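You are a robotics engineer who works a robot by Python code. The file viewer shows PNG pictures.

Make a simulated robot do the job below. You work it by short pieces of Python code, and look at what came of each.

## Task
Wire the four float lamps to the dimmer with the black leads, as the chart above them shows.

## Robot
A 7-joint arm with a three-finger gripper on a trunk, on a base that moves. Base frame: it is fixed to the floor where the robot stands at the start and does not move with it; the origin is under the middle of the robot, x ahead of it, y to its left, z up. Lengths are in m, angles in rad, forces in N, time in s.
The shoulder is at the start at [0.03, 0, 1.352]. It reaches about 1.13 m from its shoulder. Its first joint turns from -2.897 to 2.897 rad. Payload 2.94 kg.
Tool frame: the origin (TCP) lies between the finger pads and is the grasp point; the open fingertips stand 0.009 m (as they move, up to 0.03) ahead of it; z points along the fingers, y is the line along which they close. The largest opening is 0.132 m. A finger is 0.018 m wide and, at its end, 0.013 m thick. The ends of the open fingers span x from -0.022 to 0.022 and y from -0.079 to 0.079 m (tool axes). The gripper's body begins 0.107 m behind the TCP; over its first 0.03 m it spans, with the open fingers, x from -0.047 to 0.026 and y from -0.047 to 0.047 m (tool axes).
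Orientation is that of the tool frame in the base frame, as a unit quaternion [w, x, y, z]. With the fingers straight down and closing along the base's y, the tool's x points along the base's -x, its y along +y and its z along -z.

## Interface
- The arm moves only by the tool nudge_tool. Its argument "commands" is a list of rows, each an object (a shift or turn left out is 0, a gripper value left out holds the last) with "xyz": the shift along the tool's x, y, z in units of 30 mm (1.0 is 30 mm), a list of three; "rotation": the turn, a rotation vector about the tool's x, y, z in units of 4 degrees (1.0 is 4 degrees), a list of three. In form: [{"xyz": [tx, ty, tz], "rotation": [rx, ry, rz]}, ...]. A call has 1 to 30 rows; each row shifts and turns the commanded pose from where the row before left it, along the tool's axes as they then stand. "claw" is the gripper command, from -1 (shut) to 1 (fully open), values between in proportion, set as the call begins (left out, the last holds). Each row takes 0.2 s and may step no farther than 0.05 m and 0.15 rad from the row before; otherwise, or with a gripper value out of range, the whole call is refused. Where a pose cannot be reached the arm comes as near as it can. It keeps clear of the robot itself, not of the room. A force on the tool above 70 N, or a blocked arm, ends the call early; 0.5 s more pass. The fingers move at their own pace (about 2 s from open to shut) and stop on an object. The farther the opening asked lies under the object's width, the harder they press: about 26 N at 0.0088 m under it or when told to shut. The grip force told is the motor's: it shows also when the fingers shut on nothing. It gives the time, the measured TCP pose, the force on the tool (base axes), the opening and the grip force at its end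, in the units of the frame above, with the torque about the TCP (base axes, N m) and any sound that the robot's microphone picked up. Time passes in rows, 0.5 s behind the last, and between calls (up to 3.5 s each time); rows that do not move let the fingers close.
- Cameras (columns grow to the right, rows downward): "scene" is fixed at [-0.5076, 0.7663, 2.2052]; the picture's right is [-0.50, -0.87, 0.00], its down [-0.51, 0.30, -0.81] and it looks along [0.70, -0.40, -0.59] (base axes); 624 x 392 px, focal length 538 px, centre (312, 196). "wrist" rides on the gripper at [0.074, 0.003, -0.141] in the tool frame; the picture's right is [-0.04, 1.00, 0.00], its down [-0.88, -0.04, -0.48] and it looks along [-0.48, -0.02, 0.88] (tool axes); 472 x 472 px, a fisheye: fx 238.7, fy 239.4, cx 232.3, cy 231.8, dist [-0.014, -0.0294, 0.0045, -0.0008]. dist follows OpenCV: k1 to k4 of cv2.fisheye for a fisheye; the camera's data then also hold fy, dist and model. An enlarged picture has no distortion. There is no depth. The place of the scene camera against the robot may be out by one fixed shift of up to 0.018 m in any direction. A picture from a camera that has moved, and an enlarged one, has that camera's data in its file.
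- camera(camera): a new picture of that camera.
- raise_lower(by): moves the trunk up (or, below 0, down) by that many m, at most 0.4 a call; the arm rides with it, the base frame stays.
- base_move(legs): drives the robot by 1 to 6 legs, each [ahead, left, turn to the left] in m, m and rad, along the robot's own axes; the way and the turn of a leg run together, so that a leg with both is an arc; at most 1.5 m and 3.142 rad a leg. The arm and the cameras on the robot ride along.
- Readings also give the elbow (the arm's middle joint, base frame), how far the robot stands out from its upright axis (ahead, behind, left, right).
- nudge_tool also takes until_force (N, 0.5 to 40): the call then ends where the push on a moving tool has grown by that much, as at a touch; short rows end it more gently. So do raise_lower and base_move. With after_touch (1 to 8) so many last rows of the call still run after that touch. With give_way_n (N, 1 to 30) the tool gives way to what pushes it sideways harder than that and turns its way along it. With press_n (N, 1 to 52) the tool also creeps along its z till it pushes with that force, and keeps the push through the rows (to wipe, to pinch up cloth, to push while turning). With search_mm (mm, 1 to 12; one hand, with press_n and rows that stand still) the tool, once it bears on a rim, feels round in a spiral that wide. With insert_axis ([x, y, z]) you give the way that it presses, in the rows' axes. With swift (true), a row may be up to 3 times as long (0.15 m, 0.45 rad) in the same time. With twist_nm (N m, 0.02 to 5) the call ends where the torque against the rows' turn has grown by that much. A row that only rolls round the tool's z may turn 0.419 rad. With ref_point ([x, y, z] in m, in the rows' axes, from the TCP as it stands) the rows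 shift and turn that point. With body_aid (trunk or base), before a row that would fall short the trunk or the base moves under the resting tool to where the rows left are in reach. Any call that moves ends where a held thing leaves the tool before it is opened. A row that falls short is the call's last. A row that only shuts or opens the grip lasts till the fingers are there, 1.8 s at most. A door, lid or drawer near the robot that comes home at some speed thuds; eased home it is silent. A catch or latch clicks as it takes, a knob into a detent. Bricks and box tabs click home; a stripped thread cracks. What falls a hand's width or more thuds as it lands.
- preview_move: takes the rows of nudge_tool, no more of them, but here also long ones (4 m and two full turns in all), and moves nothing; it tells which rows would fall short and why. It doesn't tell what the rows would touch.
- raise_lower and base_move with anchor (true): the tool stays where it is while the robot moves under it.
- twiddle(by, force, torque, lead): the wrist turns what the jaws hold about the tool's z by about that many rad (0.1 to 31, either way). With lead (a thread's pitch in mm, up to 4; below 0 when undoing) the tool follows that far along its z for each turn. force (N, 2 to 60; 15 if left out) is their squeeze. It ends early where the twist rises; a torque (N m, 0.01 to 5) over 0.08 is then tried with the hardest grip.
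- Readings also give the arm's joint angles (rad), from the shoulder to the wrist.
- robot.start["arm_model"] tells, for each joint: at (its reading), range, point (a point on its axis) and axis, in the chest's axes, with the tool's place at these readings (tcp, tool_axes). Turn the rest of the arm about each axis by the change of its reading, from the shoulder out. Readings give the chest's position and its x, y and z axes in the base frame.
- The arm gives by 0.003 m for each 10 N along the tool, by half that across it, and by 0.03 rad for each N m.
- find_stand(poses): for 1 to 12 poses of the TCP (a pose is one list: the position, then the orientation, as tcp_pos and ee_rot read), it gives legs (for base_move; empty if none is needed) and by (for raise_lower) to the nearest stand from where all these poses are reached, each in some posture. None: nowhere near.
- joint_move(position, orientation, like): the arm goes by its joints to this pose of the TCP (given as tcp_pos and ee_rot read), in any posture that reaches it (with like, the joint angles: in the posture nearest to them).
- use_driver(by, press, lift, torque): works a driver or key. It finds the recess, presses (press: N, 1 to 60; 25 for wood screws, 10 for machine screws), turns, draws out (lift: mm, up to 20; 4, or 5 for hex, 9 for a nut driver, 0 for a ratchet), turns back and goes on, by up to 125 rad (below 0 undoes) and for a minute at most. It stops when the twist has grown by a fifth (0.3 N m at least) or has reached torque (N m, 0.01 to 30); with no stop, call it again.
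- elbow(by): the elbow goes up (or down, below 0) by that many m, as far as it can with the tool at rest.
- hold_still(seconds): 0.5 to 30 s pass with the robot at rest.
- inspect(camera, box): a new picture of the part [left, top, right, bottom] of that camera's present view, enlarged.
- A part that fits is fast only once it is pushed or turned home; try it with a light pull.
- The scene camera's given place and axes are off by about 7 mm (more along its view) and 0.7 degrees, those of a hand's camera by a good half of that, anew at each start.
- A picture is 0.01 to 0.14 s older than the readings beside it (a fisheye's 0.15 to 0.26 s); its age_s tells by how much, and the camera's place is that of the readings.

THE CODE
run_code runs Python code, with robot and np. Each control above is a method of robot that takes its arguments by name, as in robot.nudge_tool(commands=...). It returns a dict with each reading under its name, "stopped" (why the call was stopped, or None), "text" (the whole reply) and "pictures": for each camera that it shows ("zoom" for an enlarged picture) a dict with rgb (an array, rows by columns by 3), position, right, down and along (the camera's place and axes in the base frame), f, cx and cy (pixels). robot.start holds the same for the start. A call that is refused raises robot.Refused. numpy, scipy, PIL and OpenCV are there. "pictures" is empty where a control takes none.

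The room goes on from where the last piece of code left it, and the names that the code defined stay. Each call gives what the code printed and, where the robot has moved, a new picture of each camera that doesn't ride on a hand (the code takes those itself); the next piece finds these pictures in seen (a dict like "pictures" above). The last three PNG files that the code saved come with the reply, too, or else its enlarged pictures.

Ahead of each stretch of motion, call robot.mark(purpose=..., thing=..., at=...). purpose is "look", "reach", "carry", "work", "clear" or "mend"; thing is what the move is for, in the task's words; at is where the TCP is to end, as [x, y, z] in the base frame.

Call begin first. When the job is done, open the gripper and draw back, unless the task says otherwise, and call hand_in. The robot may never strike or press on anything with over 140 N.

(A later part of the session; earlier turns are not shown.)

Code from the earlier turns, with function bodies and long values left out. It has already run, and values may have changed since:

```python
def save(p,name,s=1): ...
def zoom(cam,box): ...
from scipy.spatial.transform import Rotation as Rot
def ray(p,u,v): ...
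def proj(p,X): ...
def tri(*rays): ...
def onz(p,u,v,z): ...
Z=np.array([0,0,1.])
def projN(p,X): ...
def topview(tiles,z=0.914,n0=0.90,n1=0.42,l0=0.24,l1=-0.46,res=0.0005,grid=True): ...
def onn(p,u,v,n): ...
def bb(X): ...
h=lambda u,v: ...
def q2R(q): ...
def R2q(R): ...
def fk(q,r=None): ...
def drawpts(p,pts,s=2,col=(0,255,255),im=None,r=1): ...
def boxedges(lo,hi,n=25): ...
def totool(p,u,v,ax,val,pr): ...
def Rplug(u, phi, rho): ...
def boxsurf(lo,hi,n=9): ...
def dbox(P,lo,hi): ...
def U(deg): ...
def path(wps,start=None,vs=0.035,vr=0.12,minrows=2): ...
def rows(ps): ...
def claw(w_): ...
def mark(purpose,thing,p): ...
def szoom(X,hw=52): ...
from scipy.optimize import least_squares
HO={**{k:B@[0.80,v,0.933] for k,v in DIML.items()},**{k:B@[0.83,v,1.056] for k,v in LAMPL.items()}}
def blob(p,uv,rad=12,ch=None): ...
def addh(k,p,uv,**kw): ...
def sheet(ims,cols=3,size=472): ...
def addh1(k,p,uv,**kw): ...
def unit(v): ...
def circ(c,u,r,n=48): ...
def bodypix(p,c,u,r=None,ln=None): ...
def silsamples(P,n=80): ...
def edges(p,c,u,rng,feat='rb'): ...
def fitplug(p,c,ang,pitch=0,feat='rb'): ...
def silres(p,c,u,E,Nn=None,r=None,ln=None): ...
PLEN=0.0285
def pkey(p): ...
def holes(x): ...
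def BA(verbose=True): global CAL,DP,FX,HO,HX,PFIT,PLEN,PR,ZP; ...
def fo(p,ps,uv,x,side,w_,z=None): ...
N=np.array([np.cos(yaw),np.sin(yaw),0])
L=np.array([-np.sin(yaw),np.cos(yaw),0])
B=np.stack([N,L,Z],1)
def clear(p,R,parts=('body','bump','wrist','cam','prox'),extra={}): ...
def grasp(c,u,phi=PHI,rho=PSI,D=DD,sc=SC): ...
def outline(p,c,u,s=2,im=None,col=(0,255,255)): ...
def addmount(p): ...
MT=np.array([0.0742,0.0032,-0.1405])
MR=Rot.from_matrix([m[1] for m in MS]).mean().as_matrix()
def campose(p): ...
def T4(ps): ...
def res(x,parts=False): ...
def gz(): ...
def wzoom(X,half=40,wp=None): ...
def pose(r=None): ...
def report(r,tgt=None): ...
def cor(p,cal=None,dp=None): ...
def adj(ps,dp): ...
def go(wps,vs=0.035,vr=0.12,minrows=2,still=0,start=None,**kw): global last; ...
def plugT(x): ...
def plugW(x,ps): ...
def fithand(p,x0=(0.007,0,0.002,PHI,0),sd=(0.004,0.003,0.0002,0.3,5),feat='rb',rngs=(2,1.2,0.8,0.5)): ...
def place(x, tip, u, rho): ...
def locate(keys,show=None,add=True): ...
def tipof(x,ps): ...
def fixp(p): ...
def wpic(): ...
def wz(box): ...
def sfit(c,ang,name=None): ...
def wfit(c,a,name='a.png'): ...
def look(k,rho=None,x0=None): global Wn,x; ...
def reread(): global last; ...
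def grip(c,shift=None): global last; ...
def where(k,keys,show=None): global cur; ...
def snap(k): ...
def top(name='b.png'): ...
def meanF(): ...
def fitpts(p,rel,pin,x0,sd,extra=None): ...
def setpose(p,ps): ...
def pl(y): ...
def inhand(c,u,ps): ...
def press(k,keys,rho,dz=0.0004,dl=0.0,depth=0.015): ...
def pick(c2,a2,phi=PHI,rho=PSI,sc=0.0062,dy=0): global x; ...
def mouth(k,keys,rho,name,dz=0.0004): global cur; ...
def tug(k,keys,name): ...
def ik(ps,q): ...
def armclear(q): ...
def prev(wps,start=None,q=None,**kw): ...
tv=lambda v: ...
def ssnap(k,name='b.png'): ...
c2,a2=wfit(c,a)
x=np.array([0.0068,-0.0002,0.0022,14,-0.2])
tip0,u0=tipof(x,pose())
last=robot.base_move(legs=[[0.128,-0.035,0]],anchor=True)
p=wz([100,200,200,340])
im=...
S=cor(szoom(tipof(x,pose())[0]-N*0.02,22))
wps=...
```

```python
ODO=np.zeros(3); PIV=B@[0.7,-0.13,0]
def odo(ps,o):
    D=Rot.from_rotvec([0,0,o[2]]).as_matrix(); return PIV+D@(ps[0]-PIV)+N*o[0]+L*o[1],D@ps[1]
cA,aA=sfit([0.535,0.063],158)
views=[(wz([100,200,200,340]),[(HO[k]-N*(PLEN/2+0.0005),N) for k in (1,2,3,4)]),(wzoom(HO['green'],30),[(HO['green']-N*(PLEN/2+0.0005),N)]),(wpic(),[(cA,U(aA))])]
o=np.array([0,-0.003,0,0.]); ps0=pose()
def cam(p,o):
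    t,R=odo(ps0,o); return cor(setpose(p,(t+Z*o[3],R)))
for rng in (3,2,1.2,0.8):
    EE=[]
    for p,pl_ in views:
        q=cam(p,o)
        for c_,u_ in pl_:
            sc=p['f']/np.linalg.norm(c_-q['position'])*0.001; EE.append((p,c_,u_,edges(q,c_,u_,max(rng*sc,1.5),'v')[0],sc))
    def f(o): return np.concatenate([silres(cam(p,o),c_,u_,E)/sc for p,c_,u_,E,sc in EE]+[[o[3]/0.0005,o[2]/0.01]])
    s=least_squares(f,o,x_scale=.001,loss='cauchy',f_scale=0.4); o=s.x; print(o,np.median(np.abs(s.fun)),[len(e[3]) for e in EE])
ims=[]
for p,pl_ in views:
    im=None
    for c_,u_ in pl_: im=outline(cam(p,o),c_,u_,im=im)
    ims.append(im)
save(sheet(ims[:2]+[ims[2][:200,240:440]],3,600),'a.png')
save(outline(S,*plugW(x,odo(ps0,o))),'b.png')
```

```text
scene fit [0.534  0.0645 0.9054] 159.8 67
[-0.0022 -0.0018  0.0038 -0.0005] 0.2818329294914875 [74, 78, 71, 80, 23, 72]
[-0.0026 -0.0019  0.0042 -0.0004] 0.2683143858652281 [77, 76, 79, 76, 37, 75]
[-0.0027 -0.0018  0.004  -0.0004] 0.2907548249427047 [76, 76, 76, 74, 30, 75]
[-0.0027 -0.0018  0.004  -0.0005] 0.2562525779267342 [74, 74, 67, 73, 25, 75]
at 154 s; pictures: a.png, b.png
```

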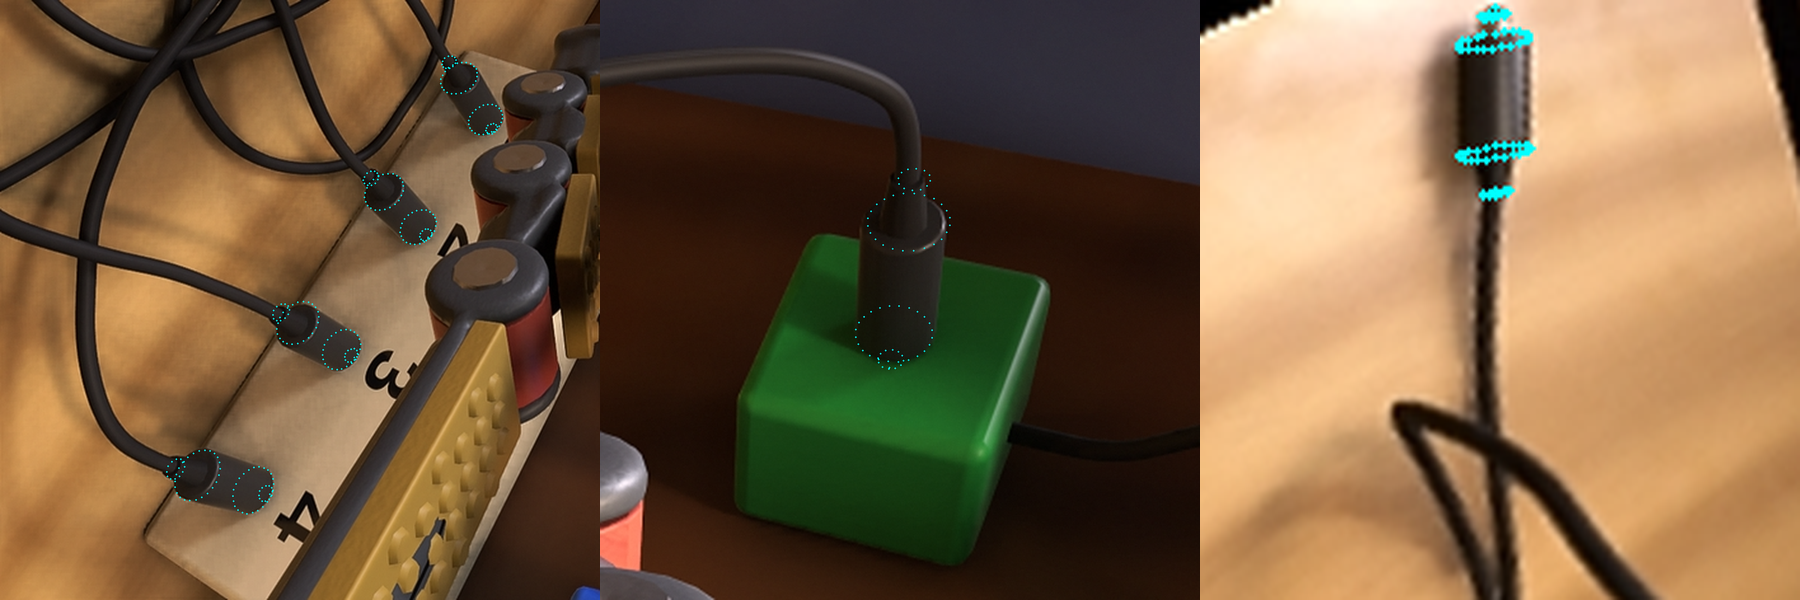

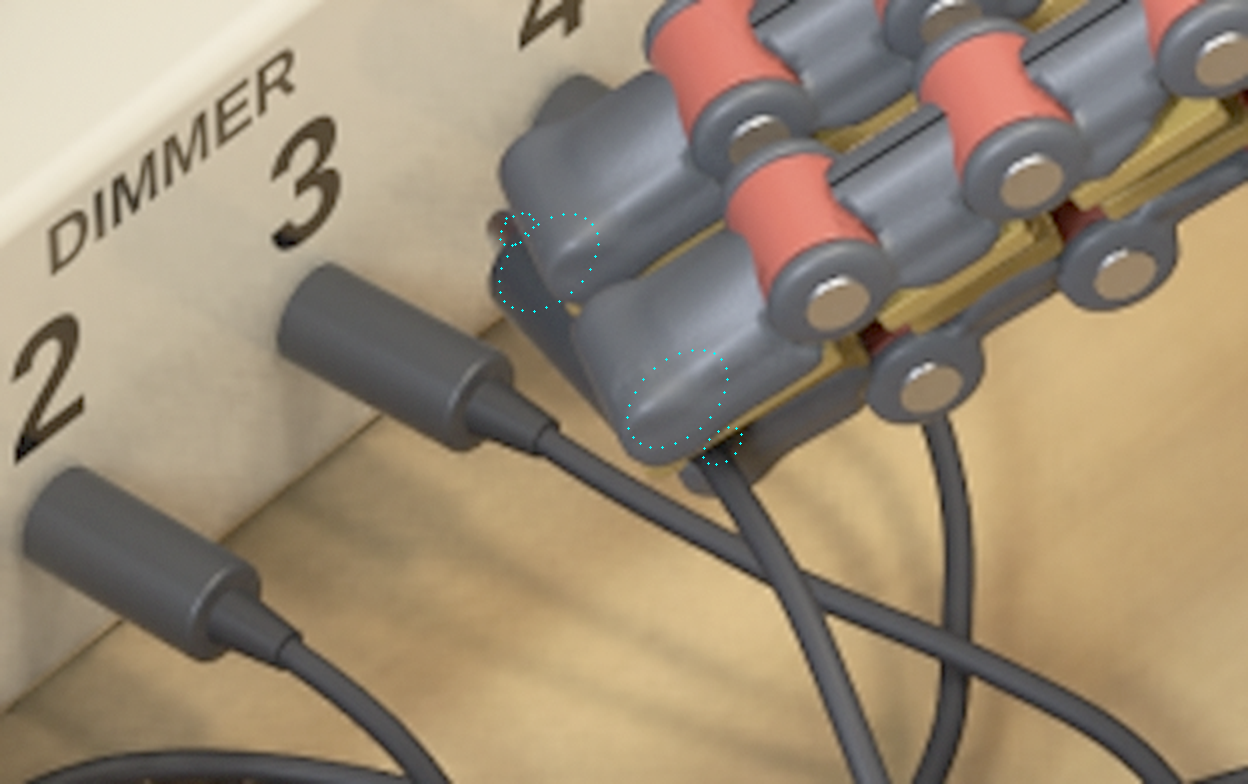

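```python
ODO=np.array([-0.0022,-0.0014,0.003])
def fixp(p):
    t,R=campose(p); t2,R2=pose(last); t=t+0.8*(t2-t); R=Rot.from_matrix([R,R2]).mean().as_matrix(); t,R=odo((t,R),ODO)
    p['pose']=(t,R); p['position']=t+R@MT; p['right'],p['down'],p['along']=(R@MR).T; return p
wps=[place(x,B@[0.745,-0.068,1.044],U(-3),82),place(x,HO['orange']-N*0.04,N,87),place(x,HO['orange']-N*0.010+Z*0.001,N,87)]
go(wps,vs=0.018,still=2)
look('orange')
```

```text
t 157.7 tcp(b) [ 0.772  -0.0862  1.0502] F(b) [-0.6 -0.3  0.3] T(b) [-0.04 -0.05  0.  ] w 0.0139 gf 25.9 stop None err mm [-1.5 -0.8  0.6] deg [-0.06  0.06 -0.07]
   q [0.047, 0.873, 0.901, 0.853, 1.398, 1.609, -1.084] read-cam [2.1 1.4 0.3]
   > mean force: [0.11, 0.17, -0.56]
in hand s,y,D mm [ 6.73 -0.18  2.18] pitch,yaw [14.  -0.7] inl 43 50
at 158 s; pictures: scene, a.png, b.png, c.png
```

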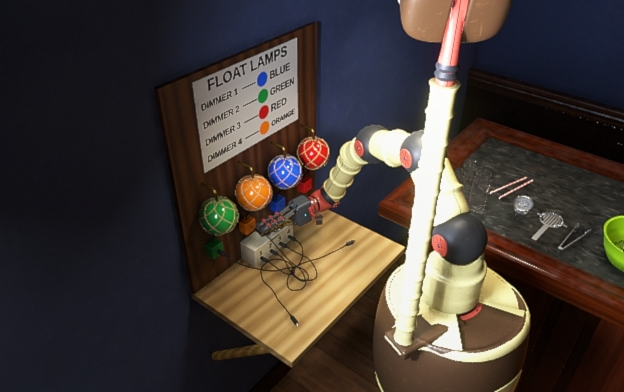

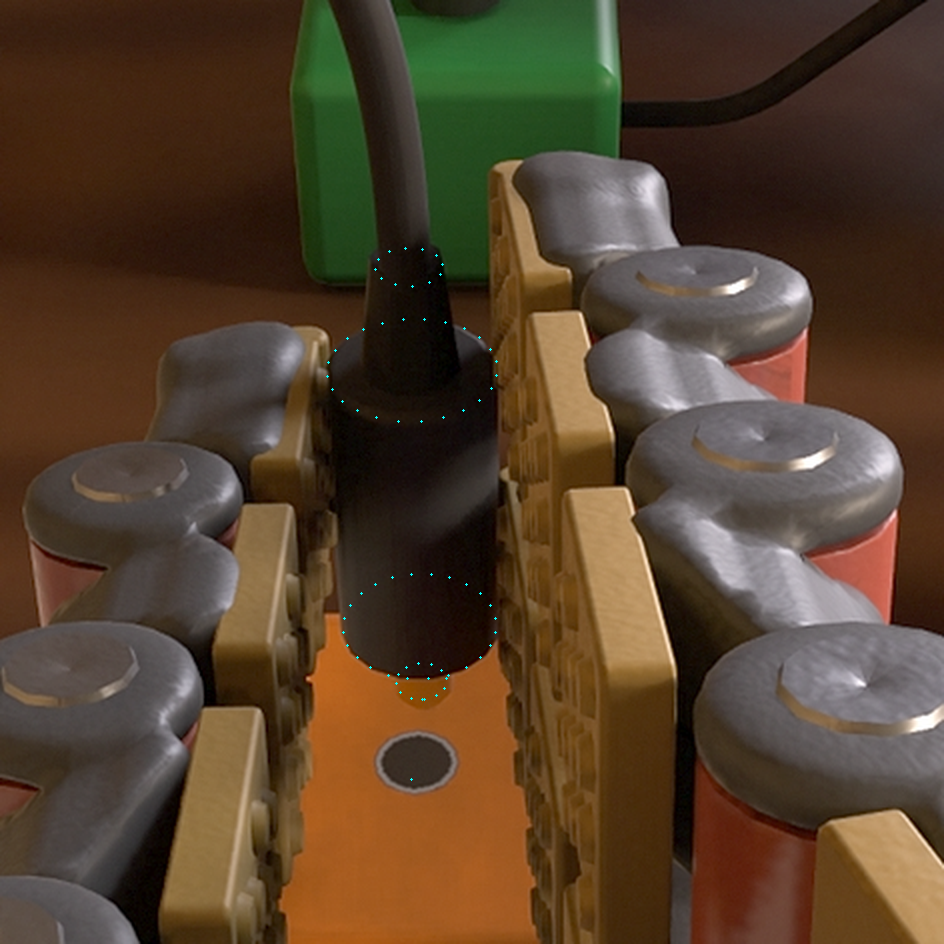

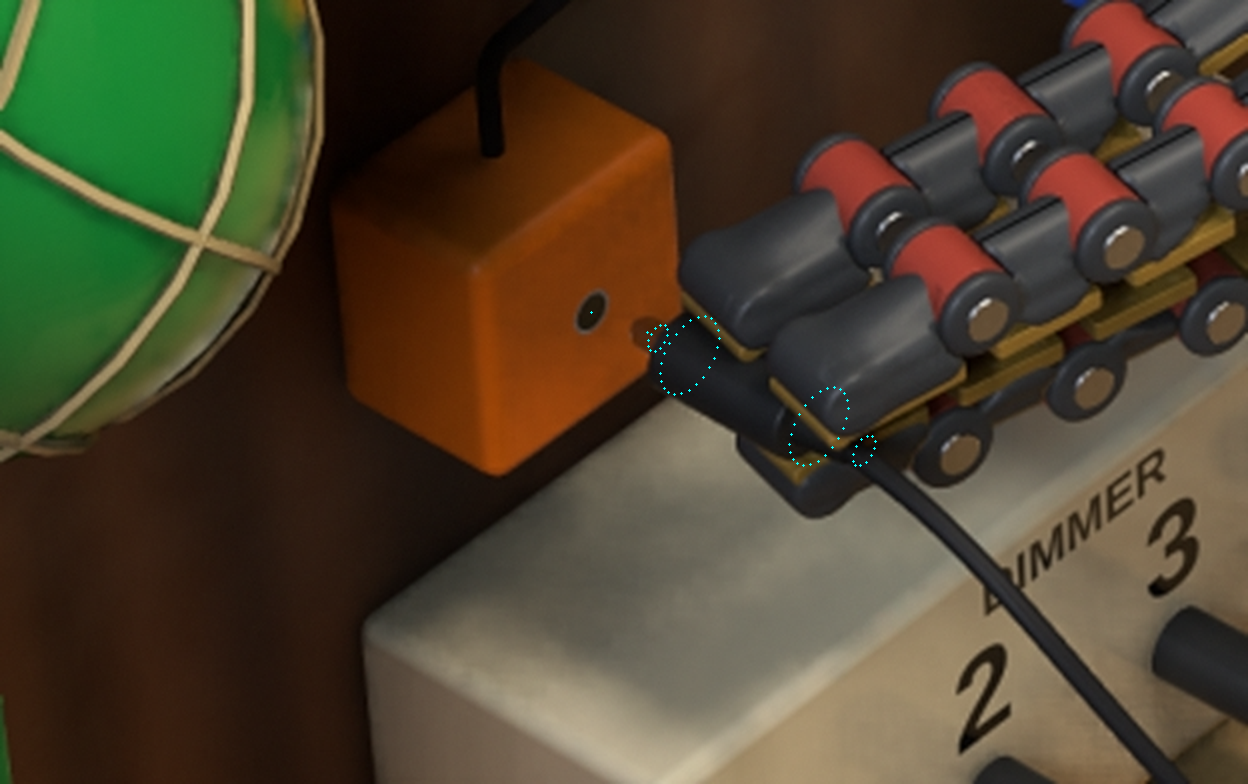

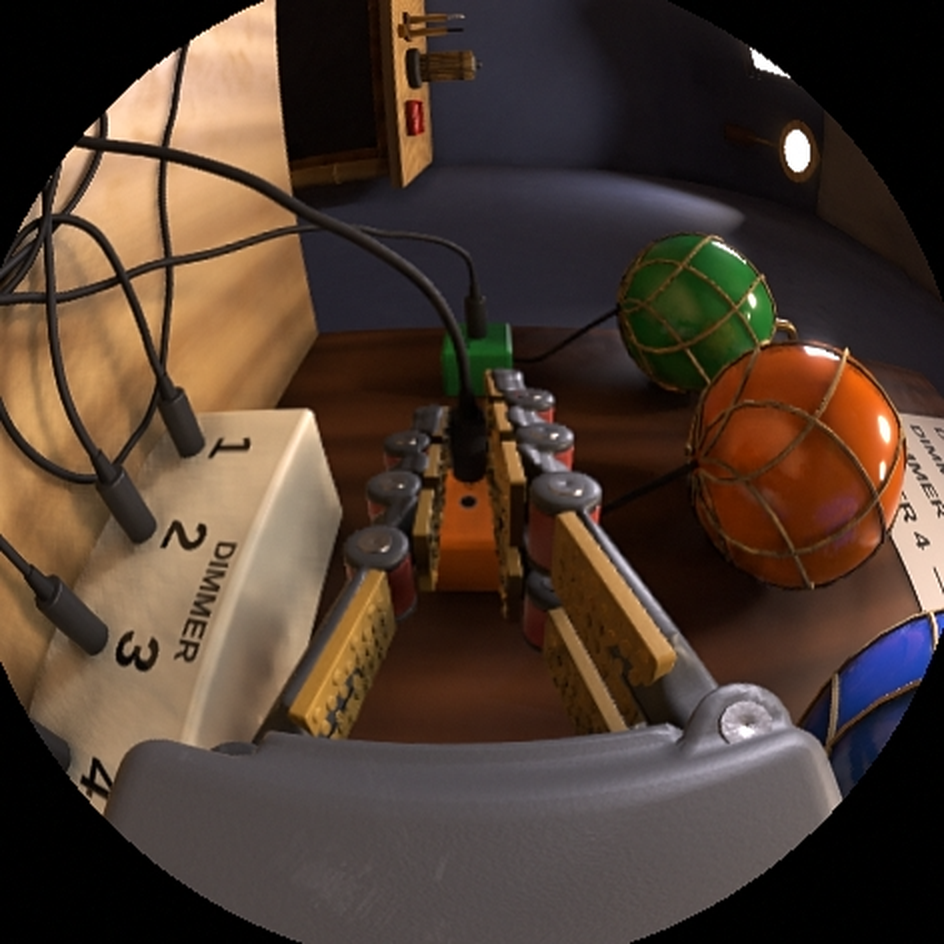

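```python
ODO=np.array([-0.0007,-0.0013,0.002])
e=mouth('orange',['orange'],87,'black lead plug into the orange lamp'); ssnap('orange')
```

```text
locate ['orange'] dp mm [ 0.32 -0.38 -0.51] [-0.0001  0.0001 -0.0002] res [-0.1  0.1]
tip-hole mm [-9.63 -1.2   0.85] [ 1.     -0.0024 -0.0092]
t 159.5 tcp(b) [ 0.7781 -0.0848  1.0485] F(b) [ 0.   0.  -0.4] T(b) [-0.04 -0.05 -0.01] w 0.0139 gf 25.6 stop None err mm [-1.4  0.6 -0.4] deg [-0.17 -0.16 -0.11]
   q [0.042, 0.888, 0.89, 0.838, 1.403, 1.609, -1.087] read-cam [0.8 1.1 0.2]
   > mean force: [-0.15, 0.12, -0.1]
locate ['orange'] dp mm [ 0.93 -1.01 -0.61] [-0.0002  0.0001 -0.0004] res [-0.2  0.3]
tip-hole mm [-4.4  -0.52 -0.57] [ 1.     -0.0024  0.0026]
at 160 s; pictures: scene, c.png, a.png, b.png
```

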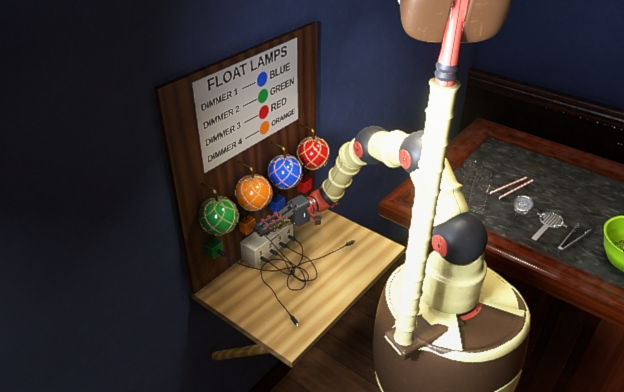

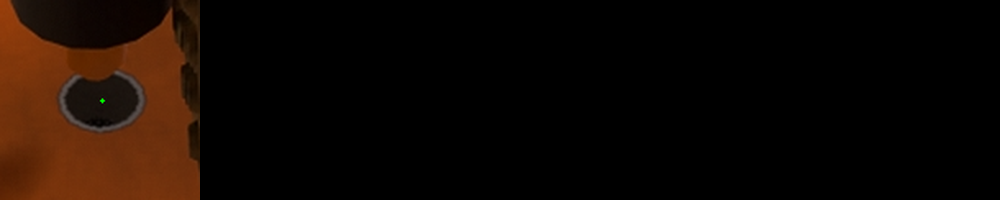

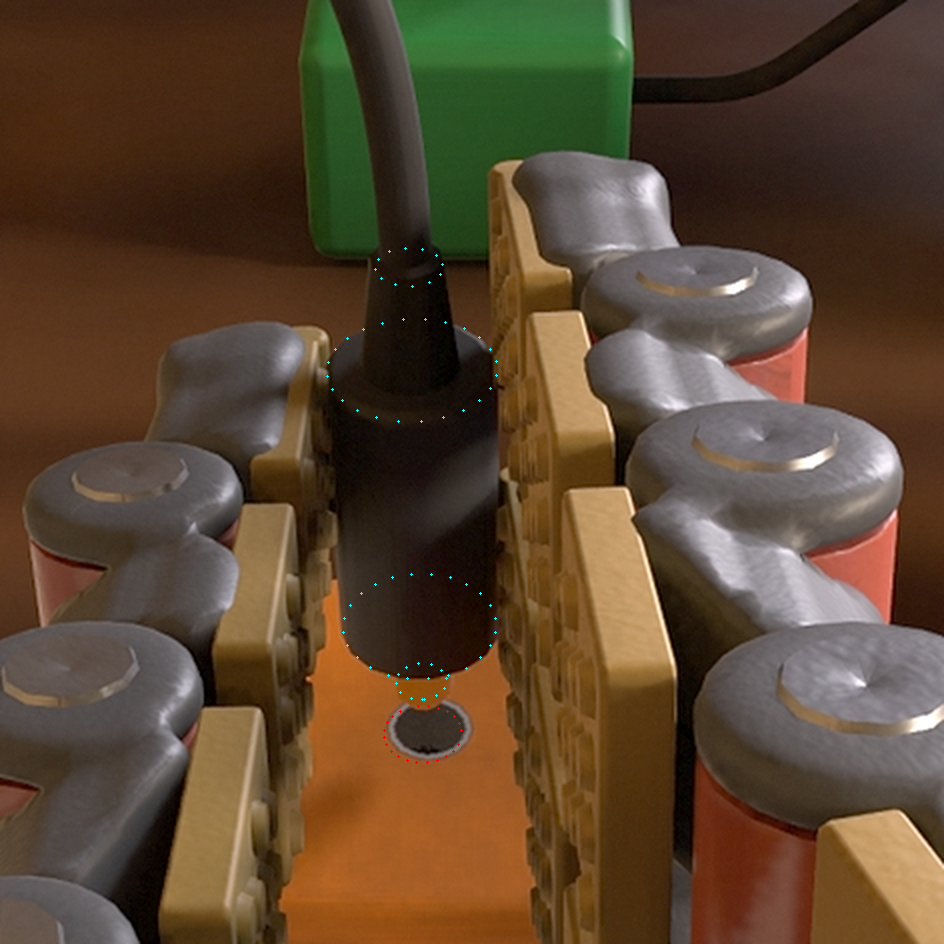

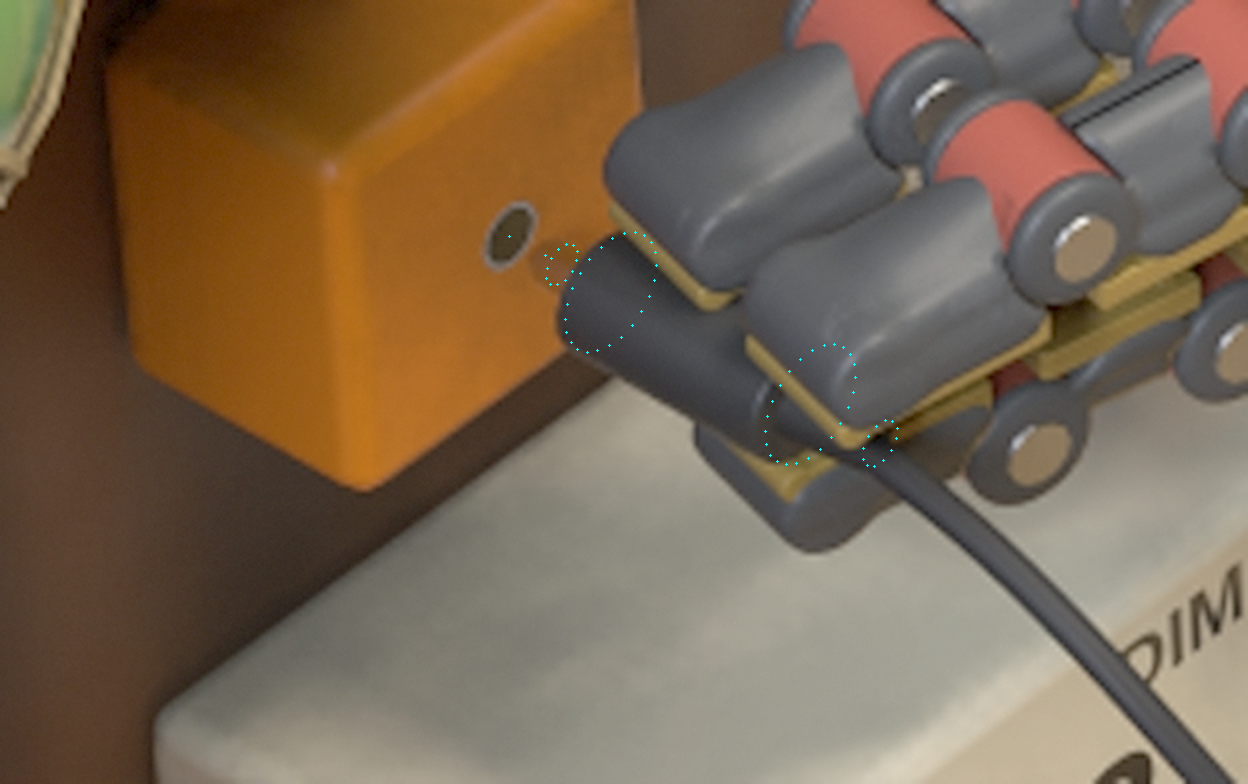

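```python
sn=press('orange',[],87,dz=0.0002,dl=-0.0004,depth=0.0143); ssnap('orange')
if sn: tug('orange',[],'the plug in the orange lamp')
top('a.png')
```

```text
t 162.5 tcp(b) [ 0.7922 -0.0854  1.049 ] F(b) [-15.   -0.9   3.2] T(b) [ 0.02 -0.15  0.32] w 0.0135 gf 26.7 stop None err mm [-5.7  0.4  0.3] deg [0.51 0.15 1.2 ]
   q [0.03, 0.951, 0.841, 0.784, 1.4, 1.628, -1.037] read-cam [0.6 0.9 0.3]
   > mean force: [-13.12, -6.07, 2.63]
   > heard: snap
locate [] dp mm [0. 0. 0.] [0. 0. 0.] res []
tip-hole mm [8.04 0.82 0.64] [ 0.9998  0.021  -0.0025]
snap True [-14.4292  -0.8811   2.63  ]
t 164.3 tcp(b) [ 0.7922 -0.0857  1.0496] F(b) [ 2.9 -0.6 -2.1] T(b) [-0.05  0.03 -0.12] w 0.0135 gf 25.7 stop None err mm [ 8.  -0.3  0.6] deg [-0.36  0.2  -0.99]
   q [0.033, 0.916, 0.864, 0.813, 1.407, 1.614, -1.054] read-cam [ 0.6  1.1 -0. ]
   > mean force: [2.64, -0.28, -2.76]
locate [] dp mm [0. 0. 0.] [0. 0. 0.] res []
tip-hole mm [ 8.54 -0.1   0.98] [ 1.      0.0037 -0.006 ]
pull [ 2.3572 -1.2212 -2.76  ]
at 164 s; pictures: scene, b.png, a.png
```

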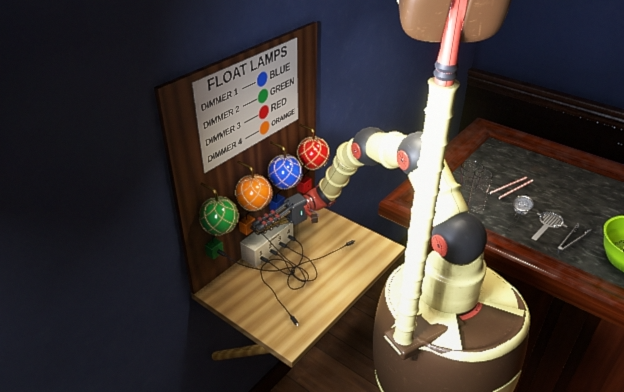

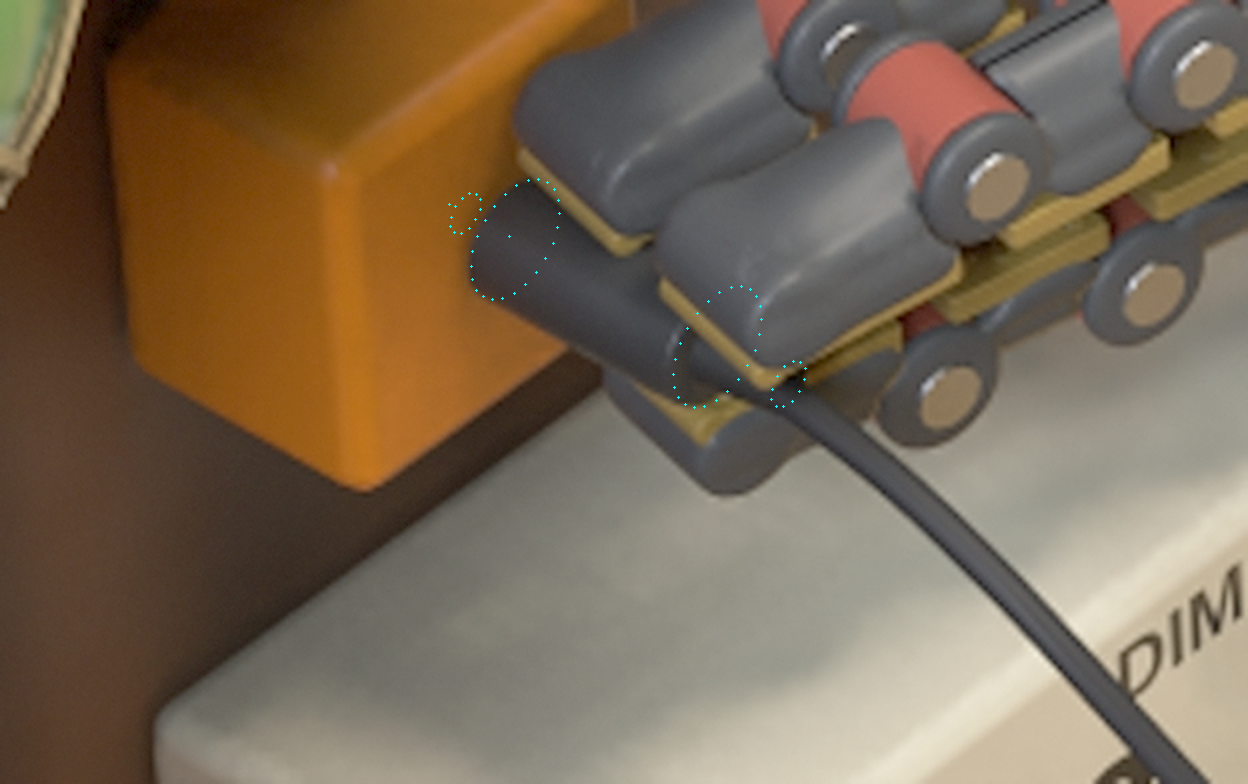

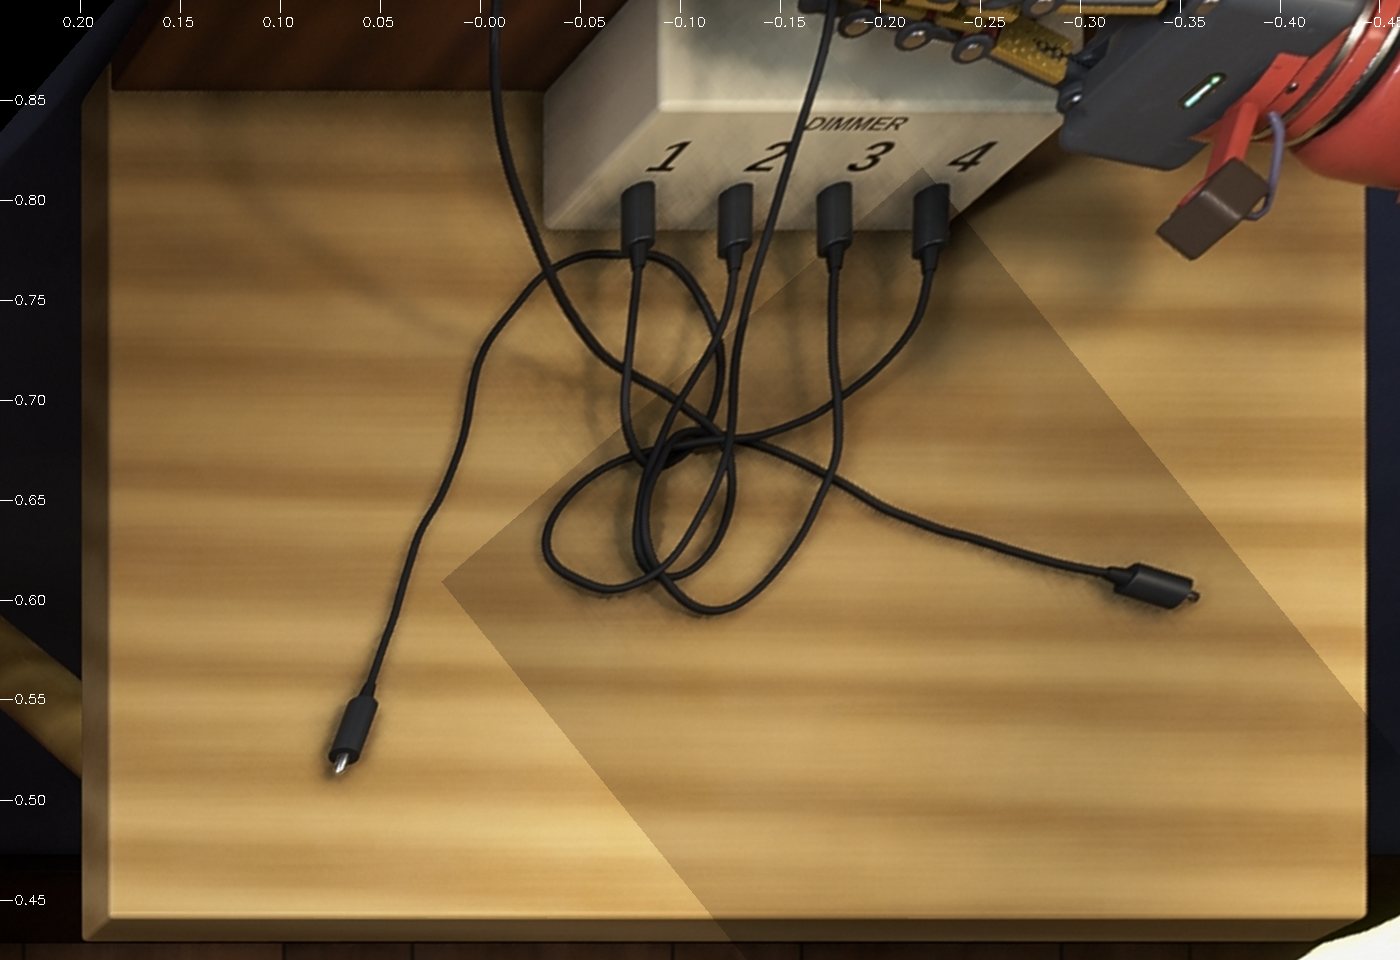

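```python
ODO=np.array([-0.0001,-0.0014,0.002])
c,a=sfit([0.534,0.0645],160)
G=grasp(c,U(a)); p_,R_=pose()
wps=[(p_-R_[:,2]*0.025-N*0.008,R_),(B@[0.71,-0.135,1.075],Rplug(U(3),12,68)),(B@[0.60,-0.085,1.085],Rplug(U(45),8,15)),(B@[0.555,0.02,1.04],Rplug(U(115),12,7)),(G[0]+Z*0.035,G[1]),(G[0]+Z*0.010,G[1])]
q=prev(wps,vs=0.025,vr=0.135)
xx=np.array([0.0068,0,0.002,14,0]); t0,_=tipof(xx,G)
w2_=[place(xx,t0+Z*0.02+N*0.003+L*0.003,U(a-6),7),place(xx,B@[0.565,0.07,0.99],U(95),7),place(xx,B@[0.63,-0.03,1.055],U(25),15),place(xx,B@[0.69,-0.15,1.055],U(0),58),place(xx,HO['blue']-N*0.055,N,84),place(xx,HO['blue']+N*0.0095,N,85)]
q=prev(w2_,start=G,q=ik(G,q),vs=0.025,vr=0.135)
```

```text
scene fit [0.534  0.0644 0.9054] 159.6 67
32 rows; clearance (0.01, 'bump/bblue') forearm 0.03 q end [-0.69  0.24  1.23  1.2   0.09  0.75 -2.52] max dq 0.13
every row is in reach
34 rows; clearance (0.01, 'bump/bred') forearm 0.063 q end [ 0.23  1.12  0.71  0.58  1.25  1.75 -0.9 ] max dq 0.16
at 164 s; pictures: scene, 562_zoom.png
```

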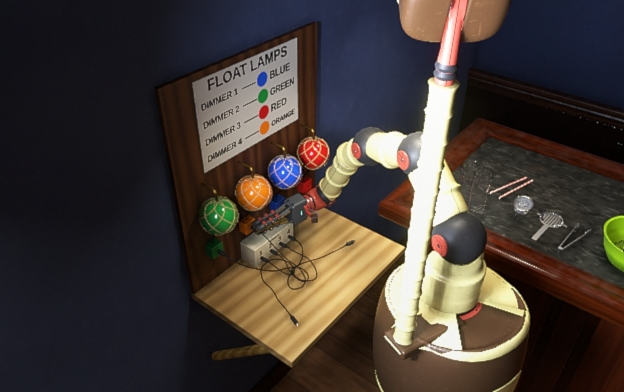

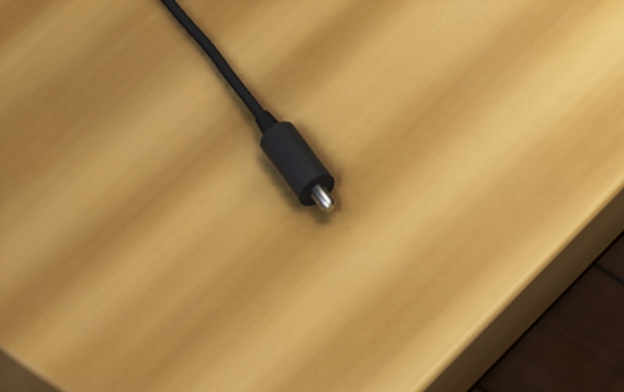

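```python
mark('clear','black lead plug in the orange lamp',wps[0][0])
grip(claw(0.027))
mark('reach','black lead plug for the blue lamp',G[0])
n=len(path(wps,vs=0.029,vr=0.146))-1; print(n)
go(wps,vs=0.029,vr=0.146,still=max(0,min(2,30-n)))
c2,a2=wfit(c,a)
S=cor(szoom(HO['orange']-N*0.02,26)); S['rgb']=(255*(S['rgb']/255.)**0.6).astype(np.uint8); save(outline(S,HO['orange']-N*PLEN/2,N),'b.png')
```

```text
t 165.7 tcp(b) [ 0.7918 -0.0846  1.0496] F(b) [ 0.8  0.4 -0.4] T(b) [0.01 0.03 0.  ] w 0.0268 gf 0.0 stop None
   q [0.033, 0.916, 0.864, 0.813, 1.408, 1.611, -1.052] read-cam [0.1 1.4 0.2]
   > mean force: [0.98, 0.41, -0.35]
30
t 172.1 tcp(b) [0.5475 0.0617 0.9402] F(b) [-0.5  0.1  1. ] T(b) [0.01 0.02 0.  ] w 0.0268 gf 0.0 stop None err mm [-1.2 -0.7 -2. ] deg [ 0.01 -0.17  0.18]
   q [-0.689, 0.257, 1.182, 1.244, 0.087, 0.719, -2.527] read-cam [0.6 1.8 0.1]
wrist fit [0.5375 0.0611 0.9054] 158.5 diff mm [ 3.5 -3.3  0. ] 32
at 172 s; pictures: scene, a.png, b.png
```

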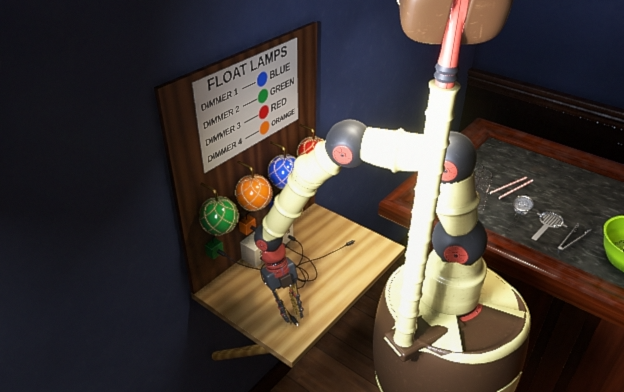

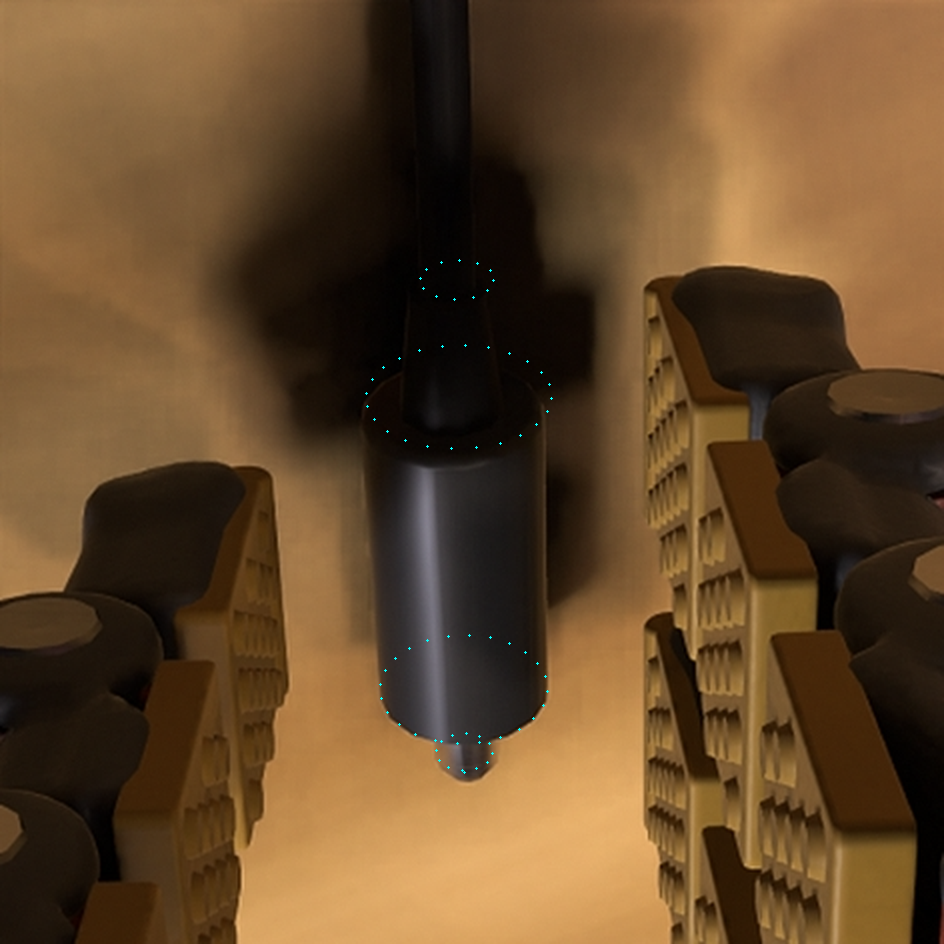

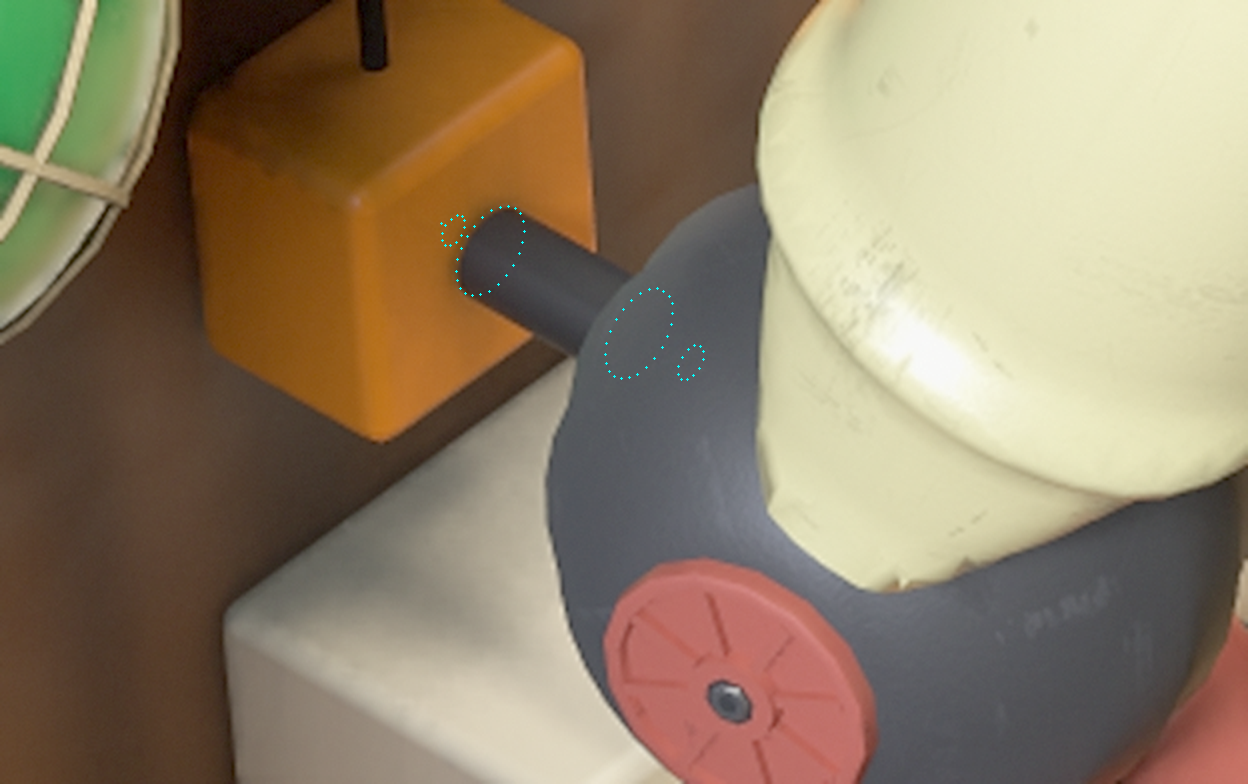

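```python
pick((c+c2)/2,(a+a2)/2)
```

```text
t 173.7 tcp(b) [0.551  0.0626 0.9346] F(b) [-0.4  0.3 -0.1] T(b) [-0.01  0.    0.01] w 0.0268 gf 0.0 stop None err mm [1.5 1.6 1.1] deg [-0.06 -0.24  0.22]
   q [-0.688, 0.279, 1.178, 1.227, 0.091, 0.716, -2.522] read-cam [0.5 1.8 0.1]
   > mean force: [0.03, -0.2, 0.23]
height over G mm 2.4227471919903154
in hand s,y,D mm [ 8.72  2.55 -0.29] pitch,yaw [14.  1.] inl 41 58
t 175.2 tcp(b) [0.5476 0.0609 0.9317] F(b) [-0.  -0.6  0.5] T(b) [-0.01  0.04 -0.03] w 0.0143 gf 25.5 stop None
   q [-0.688, 0.279, 1.182, 1.23, 0.091, 0.71, -2.524] read-cam [0.5 1.8 0.3]
   > mean force: [-0.08, 0.17, 0.34]
height over G mm -0.4696853227448283
in hand s,y,D mm [ 6.95 -0.2   1.75] pitch,yaw [13.9 -0.7] inl 41 54
at 175 s; pictures: scene, b.png, a.png
```

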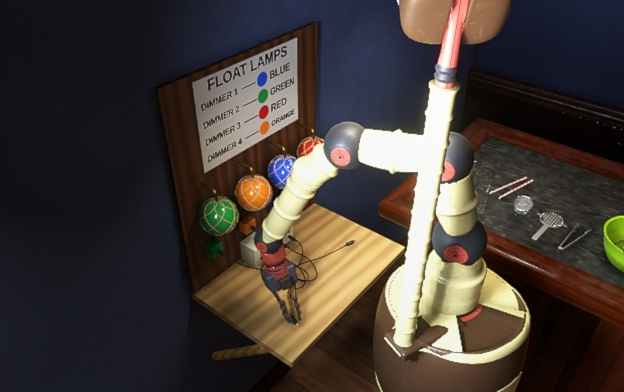

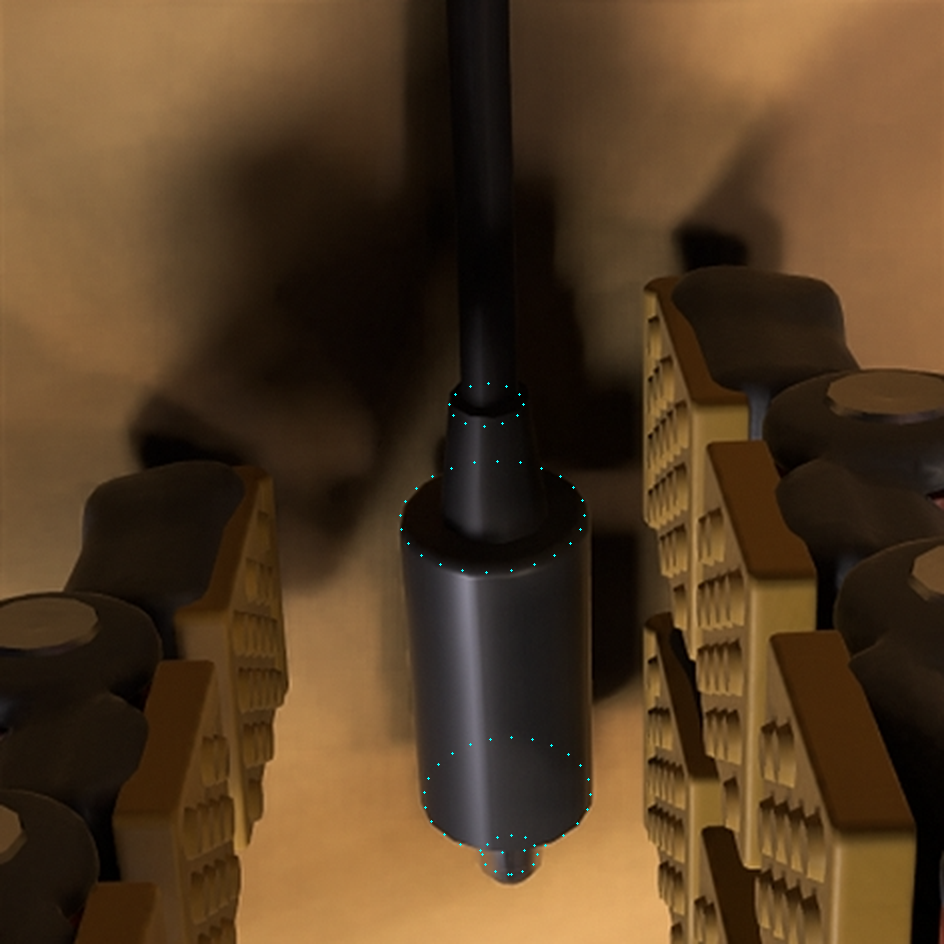

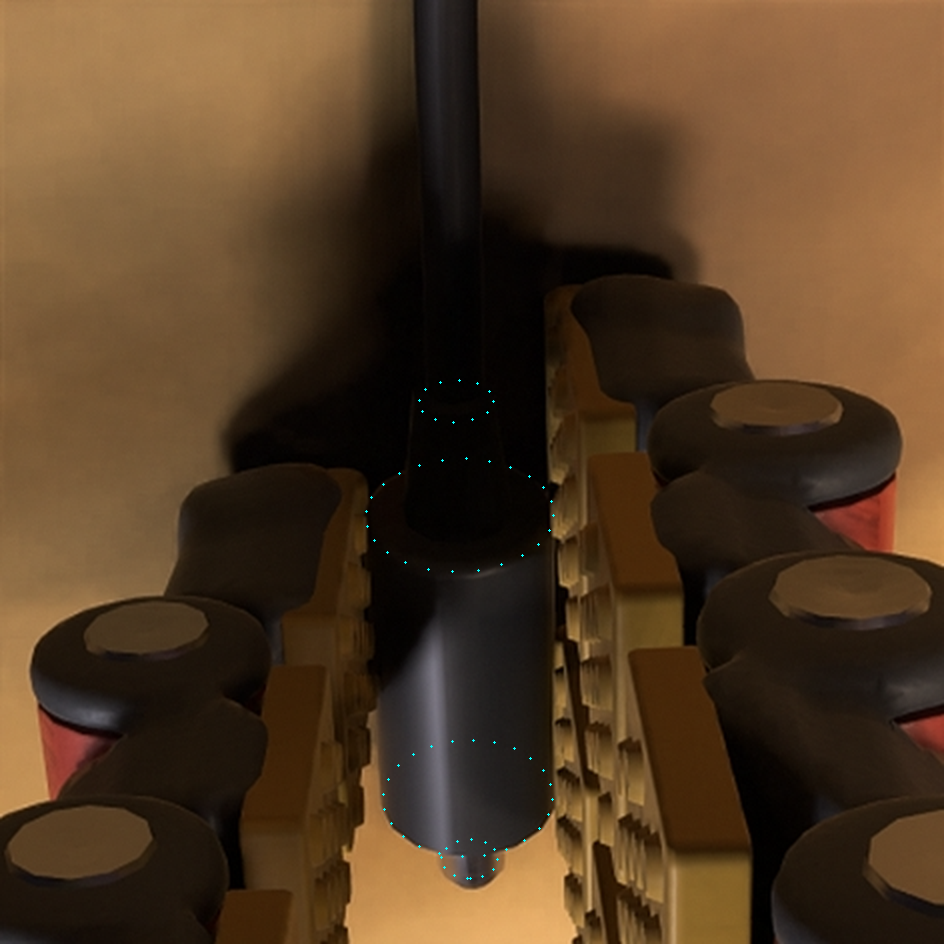

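```python
x=np.array([0.0067,-0.0002,0.002,14,-0.7]); t0,_=tipof(x,pose())
wps=[place(x,t0+Z*0.02+N*0.003+L*0.003,U(a-6),7),place(x,B@[0.565,0.07,0.99],U(95),7),place(x,B@[0.63,-0.03,1.055],U(25),15),place(x,B@[0.685,-0.14,1.055],U(0),55)]
prev(wps,vs=0.025,vr=0.135)
mark('carry','black lead plug to the blue lamp',place(x,HO['blue']-N*0.01,N,85)[0])
go(wps,vs=0.025,vr=0.135)
save(wpic(),'a.png',2)
S=cor(szoom(B@[0.70,-0.07,0.97],60)); S['rgb']=(255*(S['rgb']/255.)**0.7).astype(np.uint8); save(S,'b.png',2)
```

```text
26 rows; clearance (0.069, 'prox/table') forearm 0.078 q end [ 0.21  0.32  1.08  1.24  1.04  1.19 -1.23] max dq 0.11
every row is in reach
t 181.6 tcp(b) [ 0.6453 -0.1625  1.0689] F(b) [ 0.9 -0.1 -0.7] T(b) [-0.02 -0.02  0.01] w 0.0136 gf 25.7 stop None err mm [-2.1 -0.3 -1.7] deg [0.14 0.02 0.04]
   q [0.199, 0.286, 1.103, 1.255, 1.051, 1.182, -1.236] read-cam [0.1 1.5 0.2]
at 182 s; pictures: scene, a.png, b.png
```

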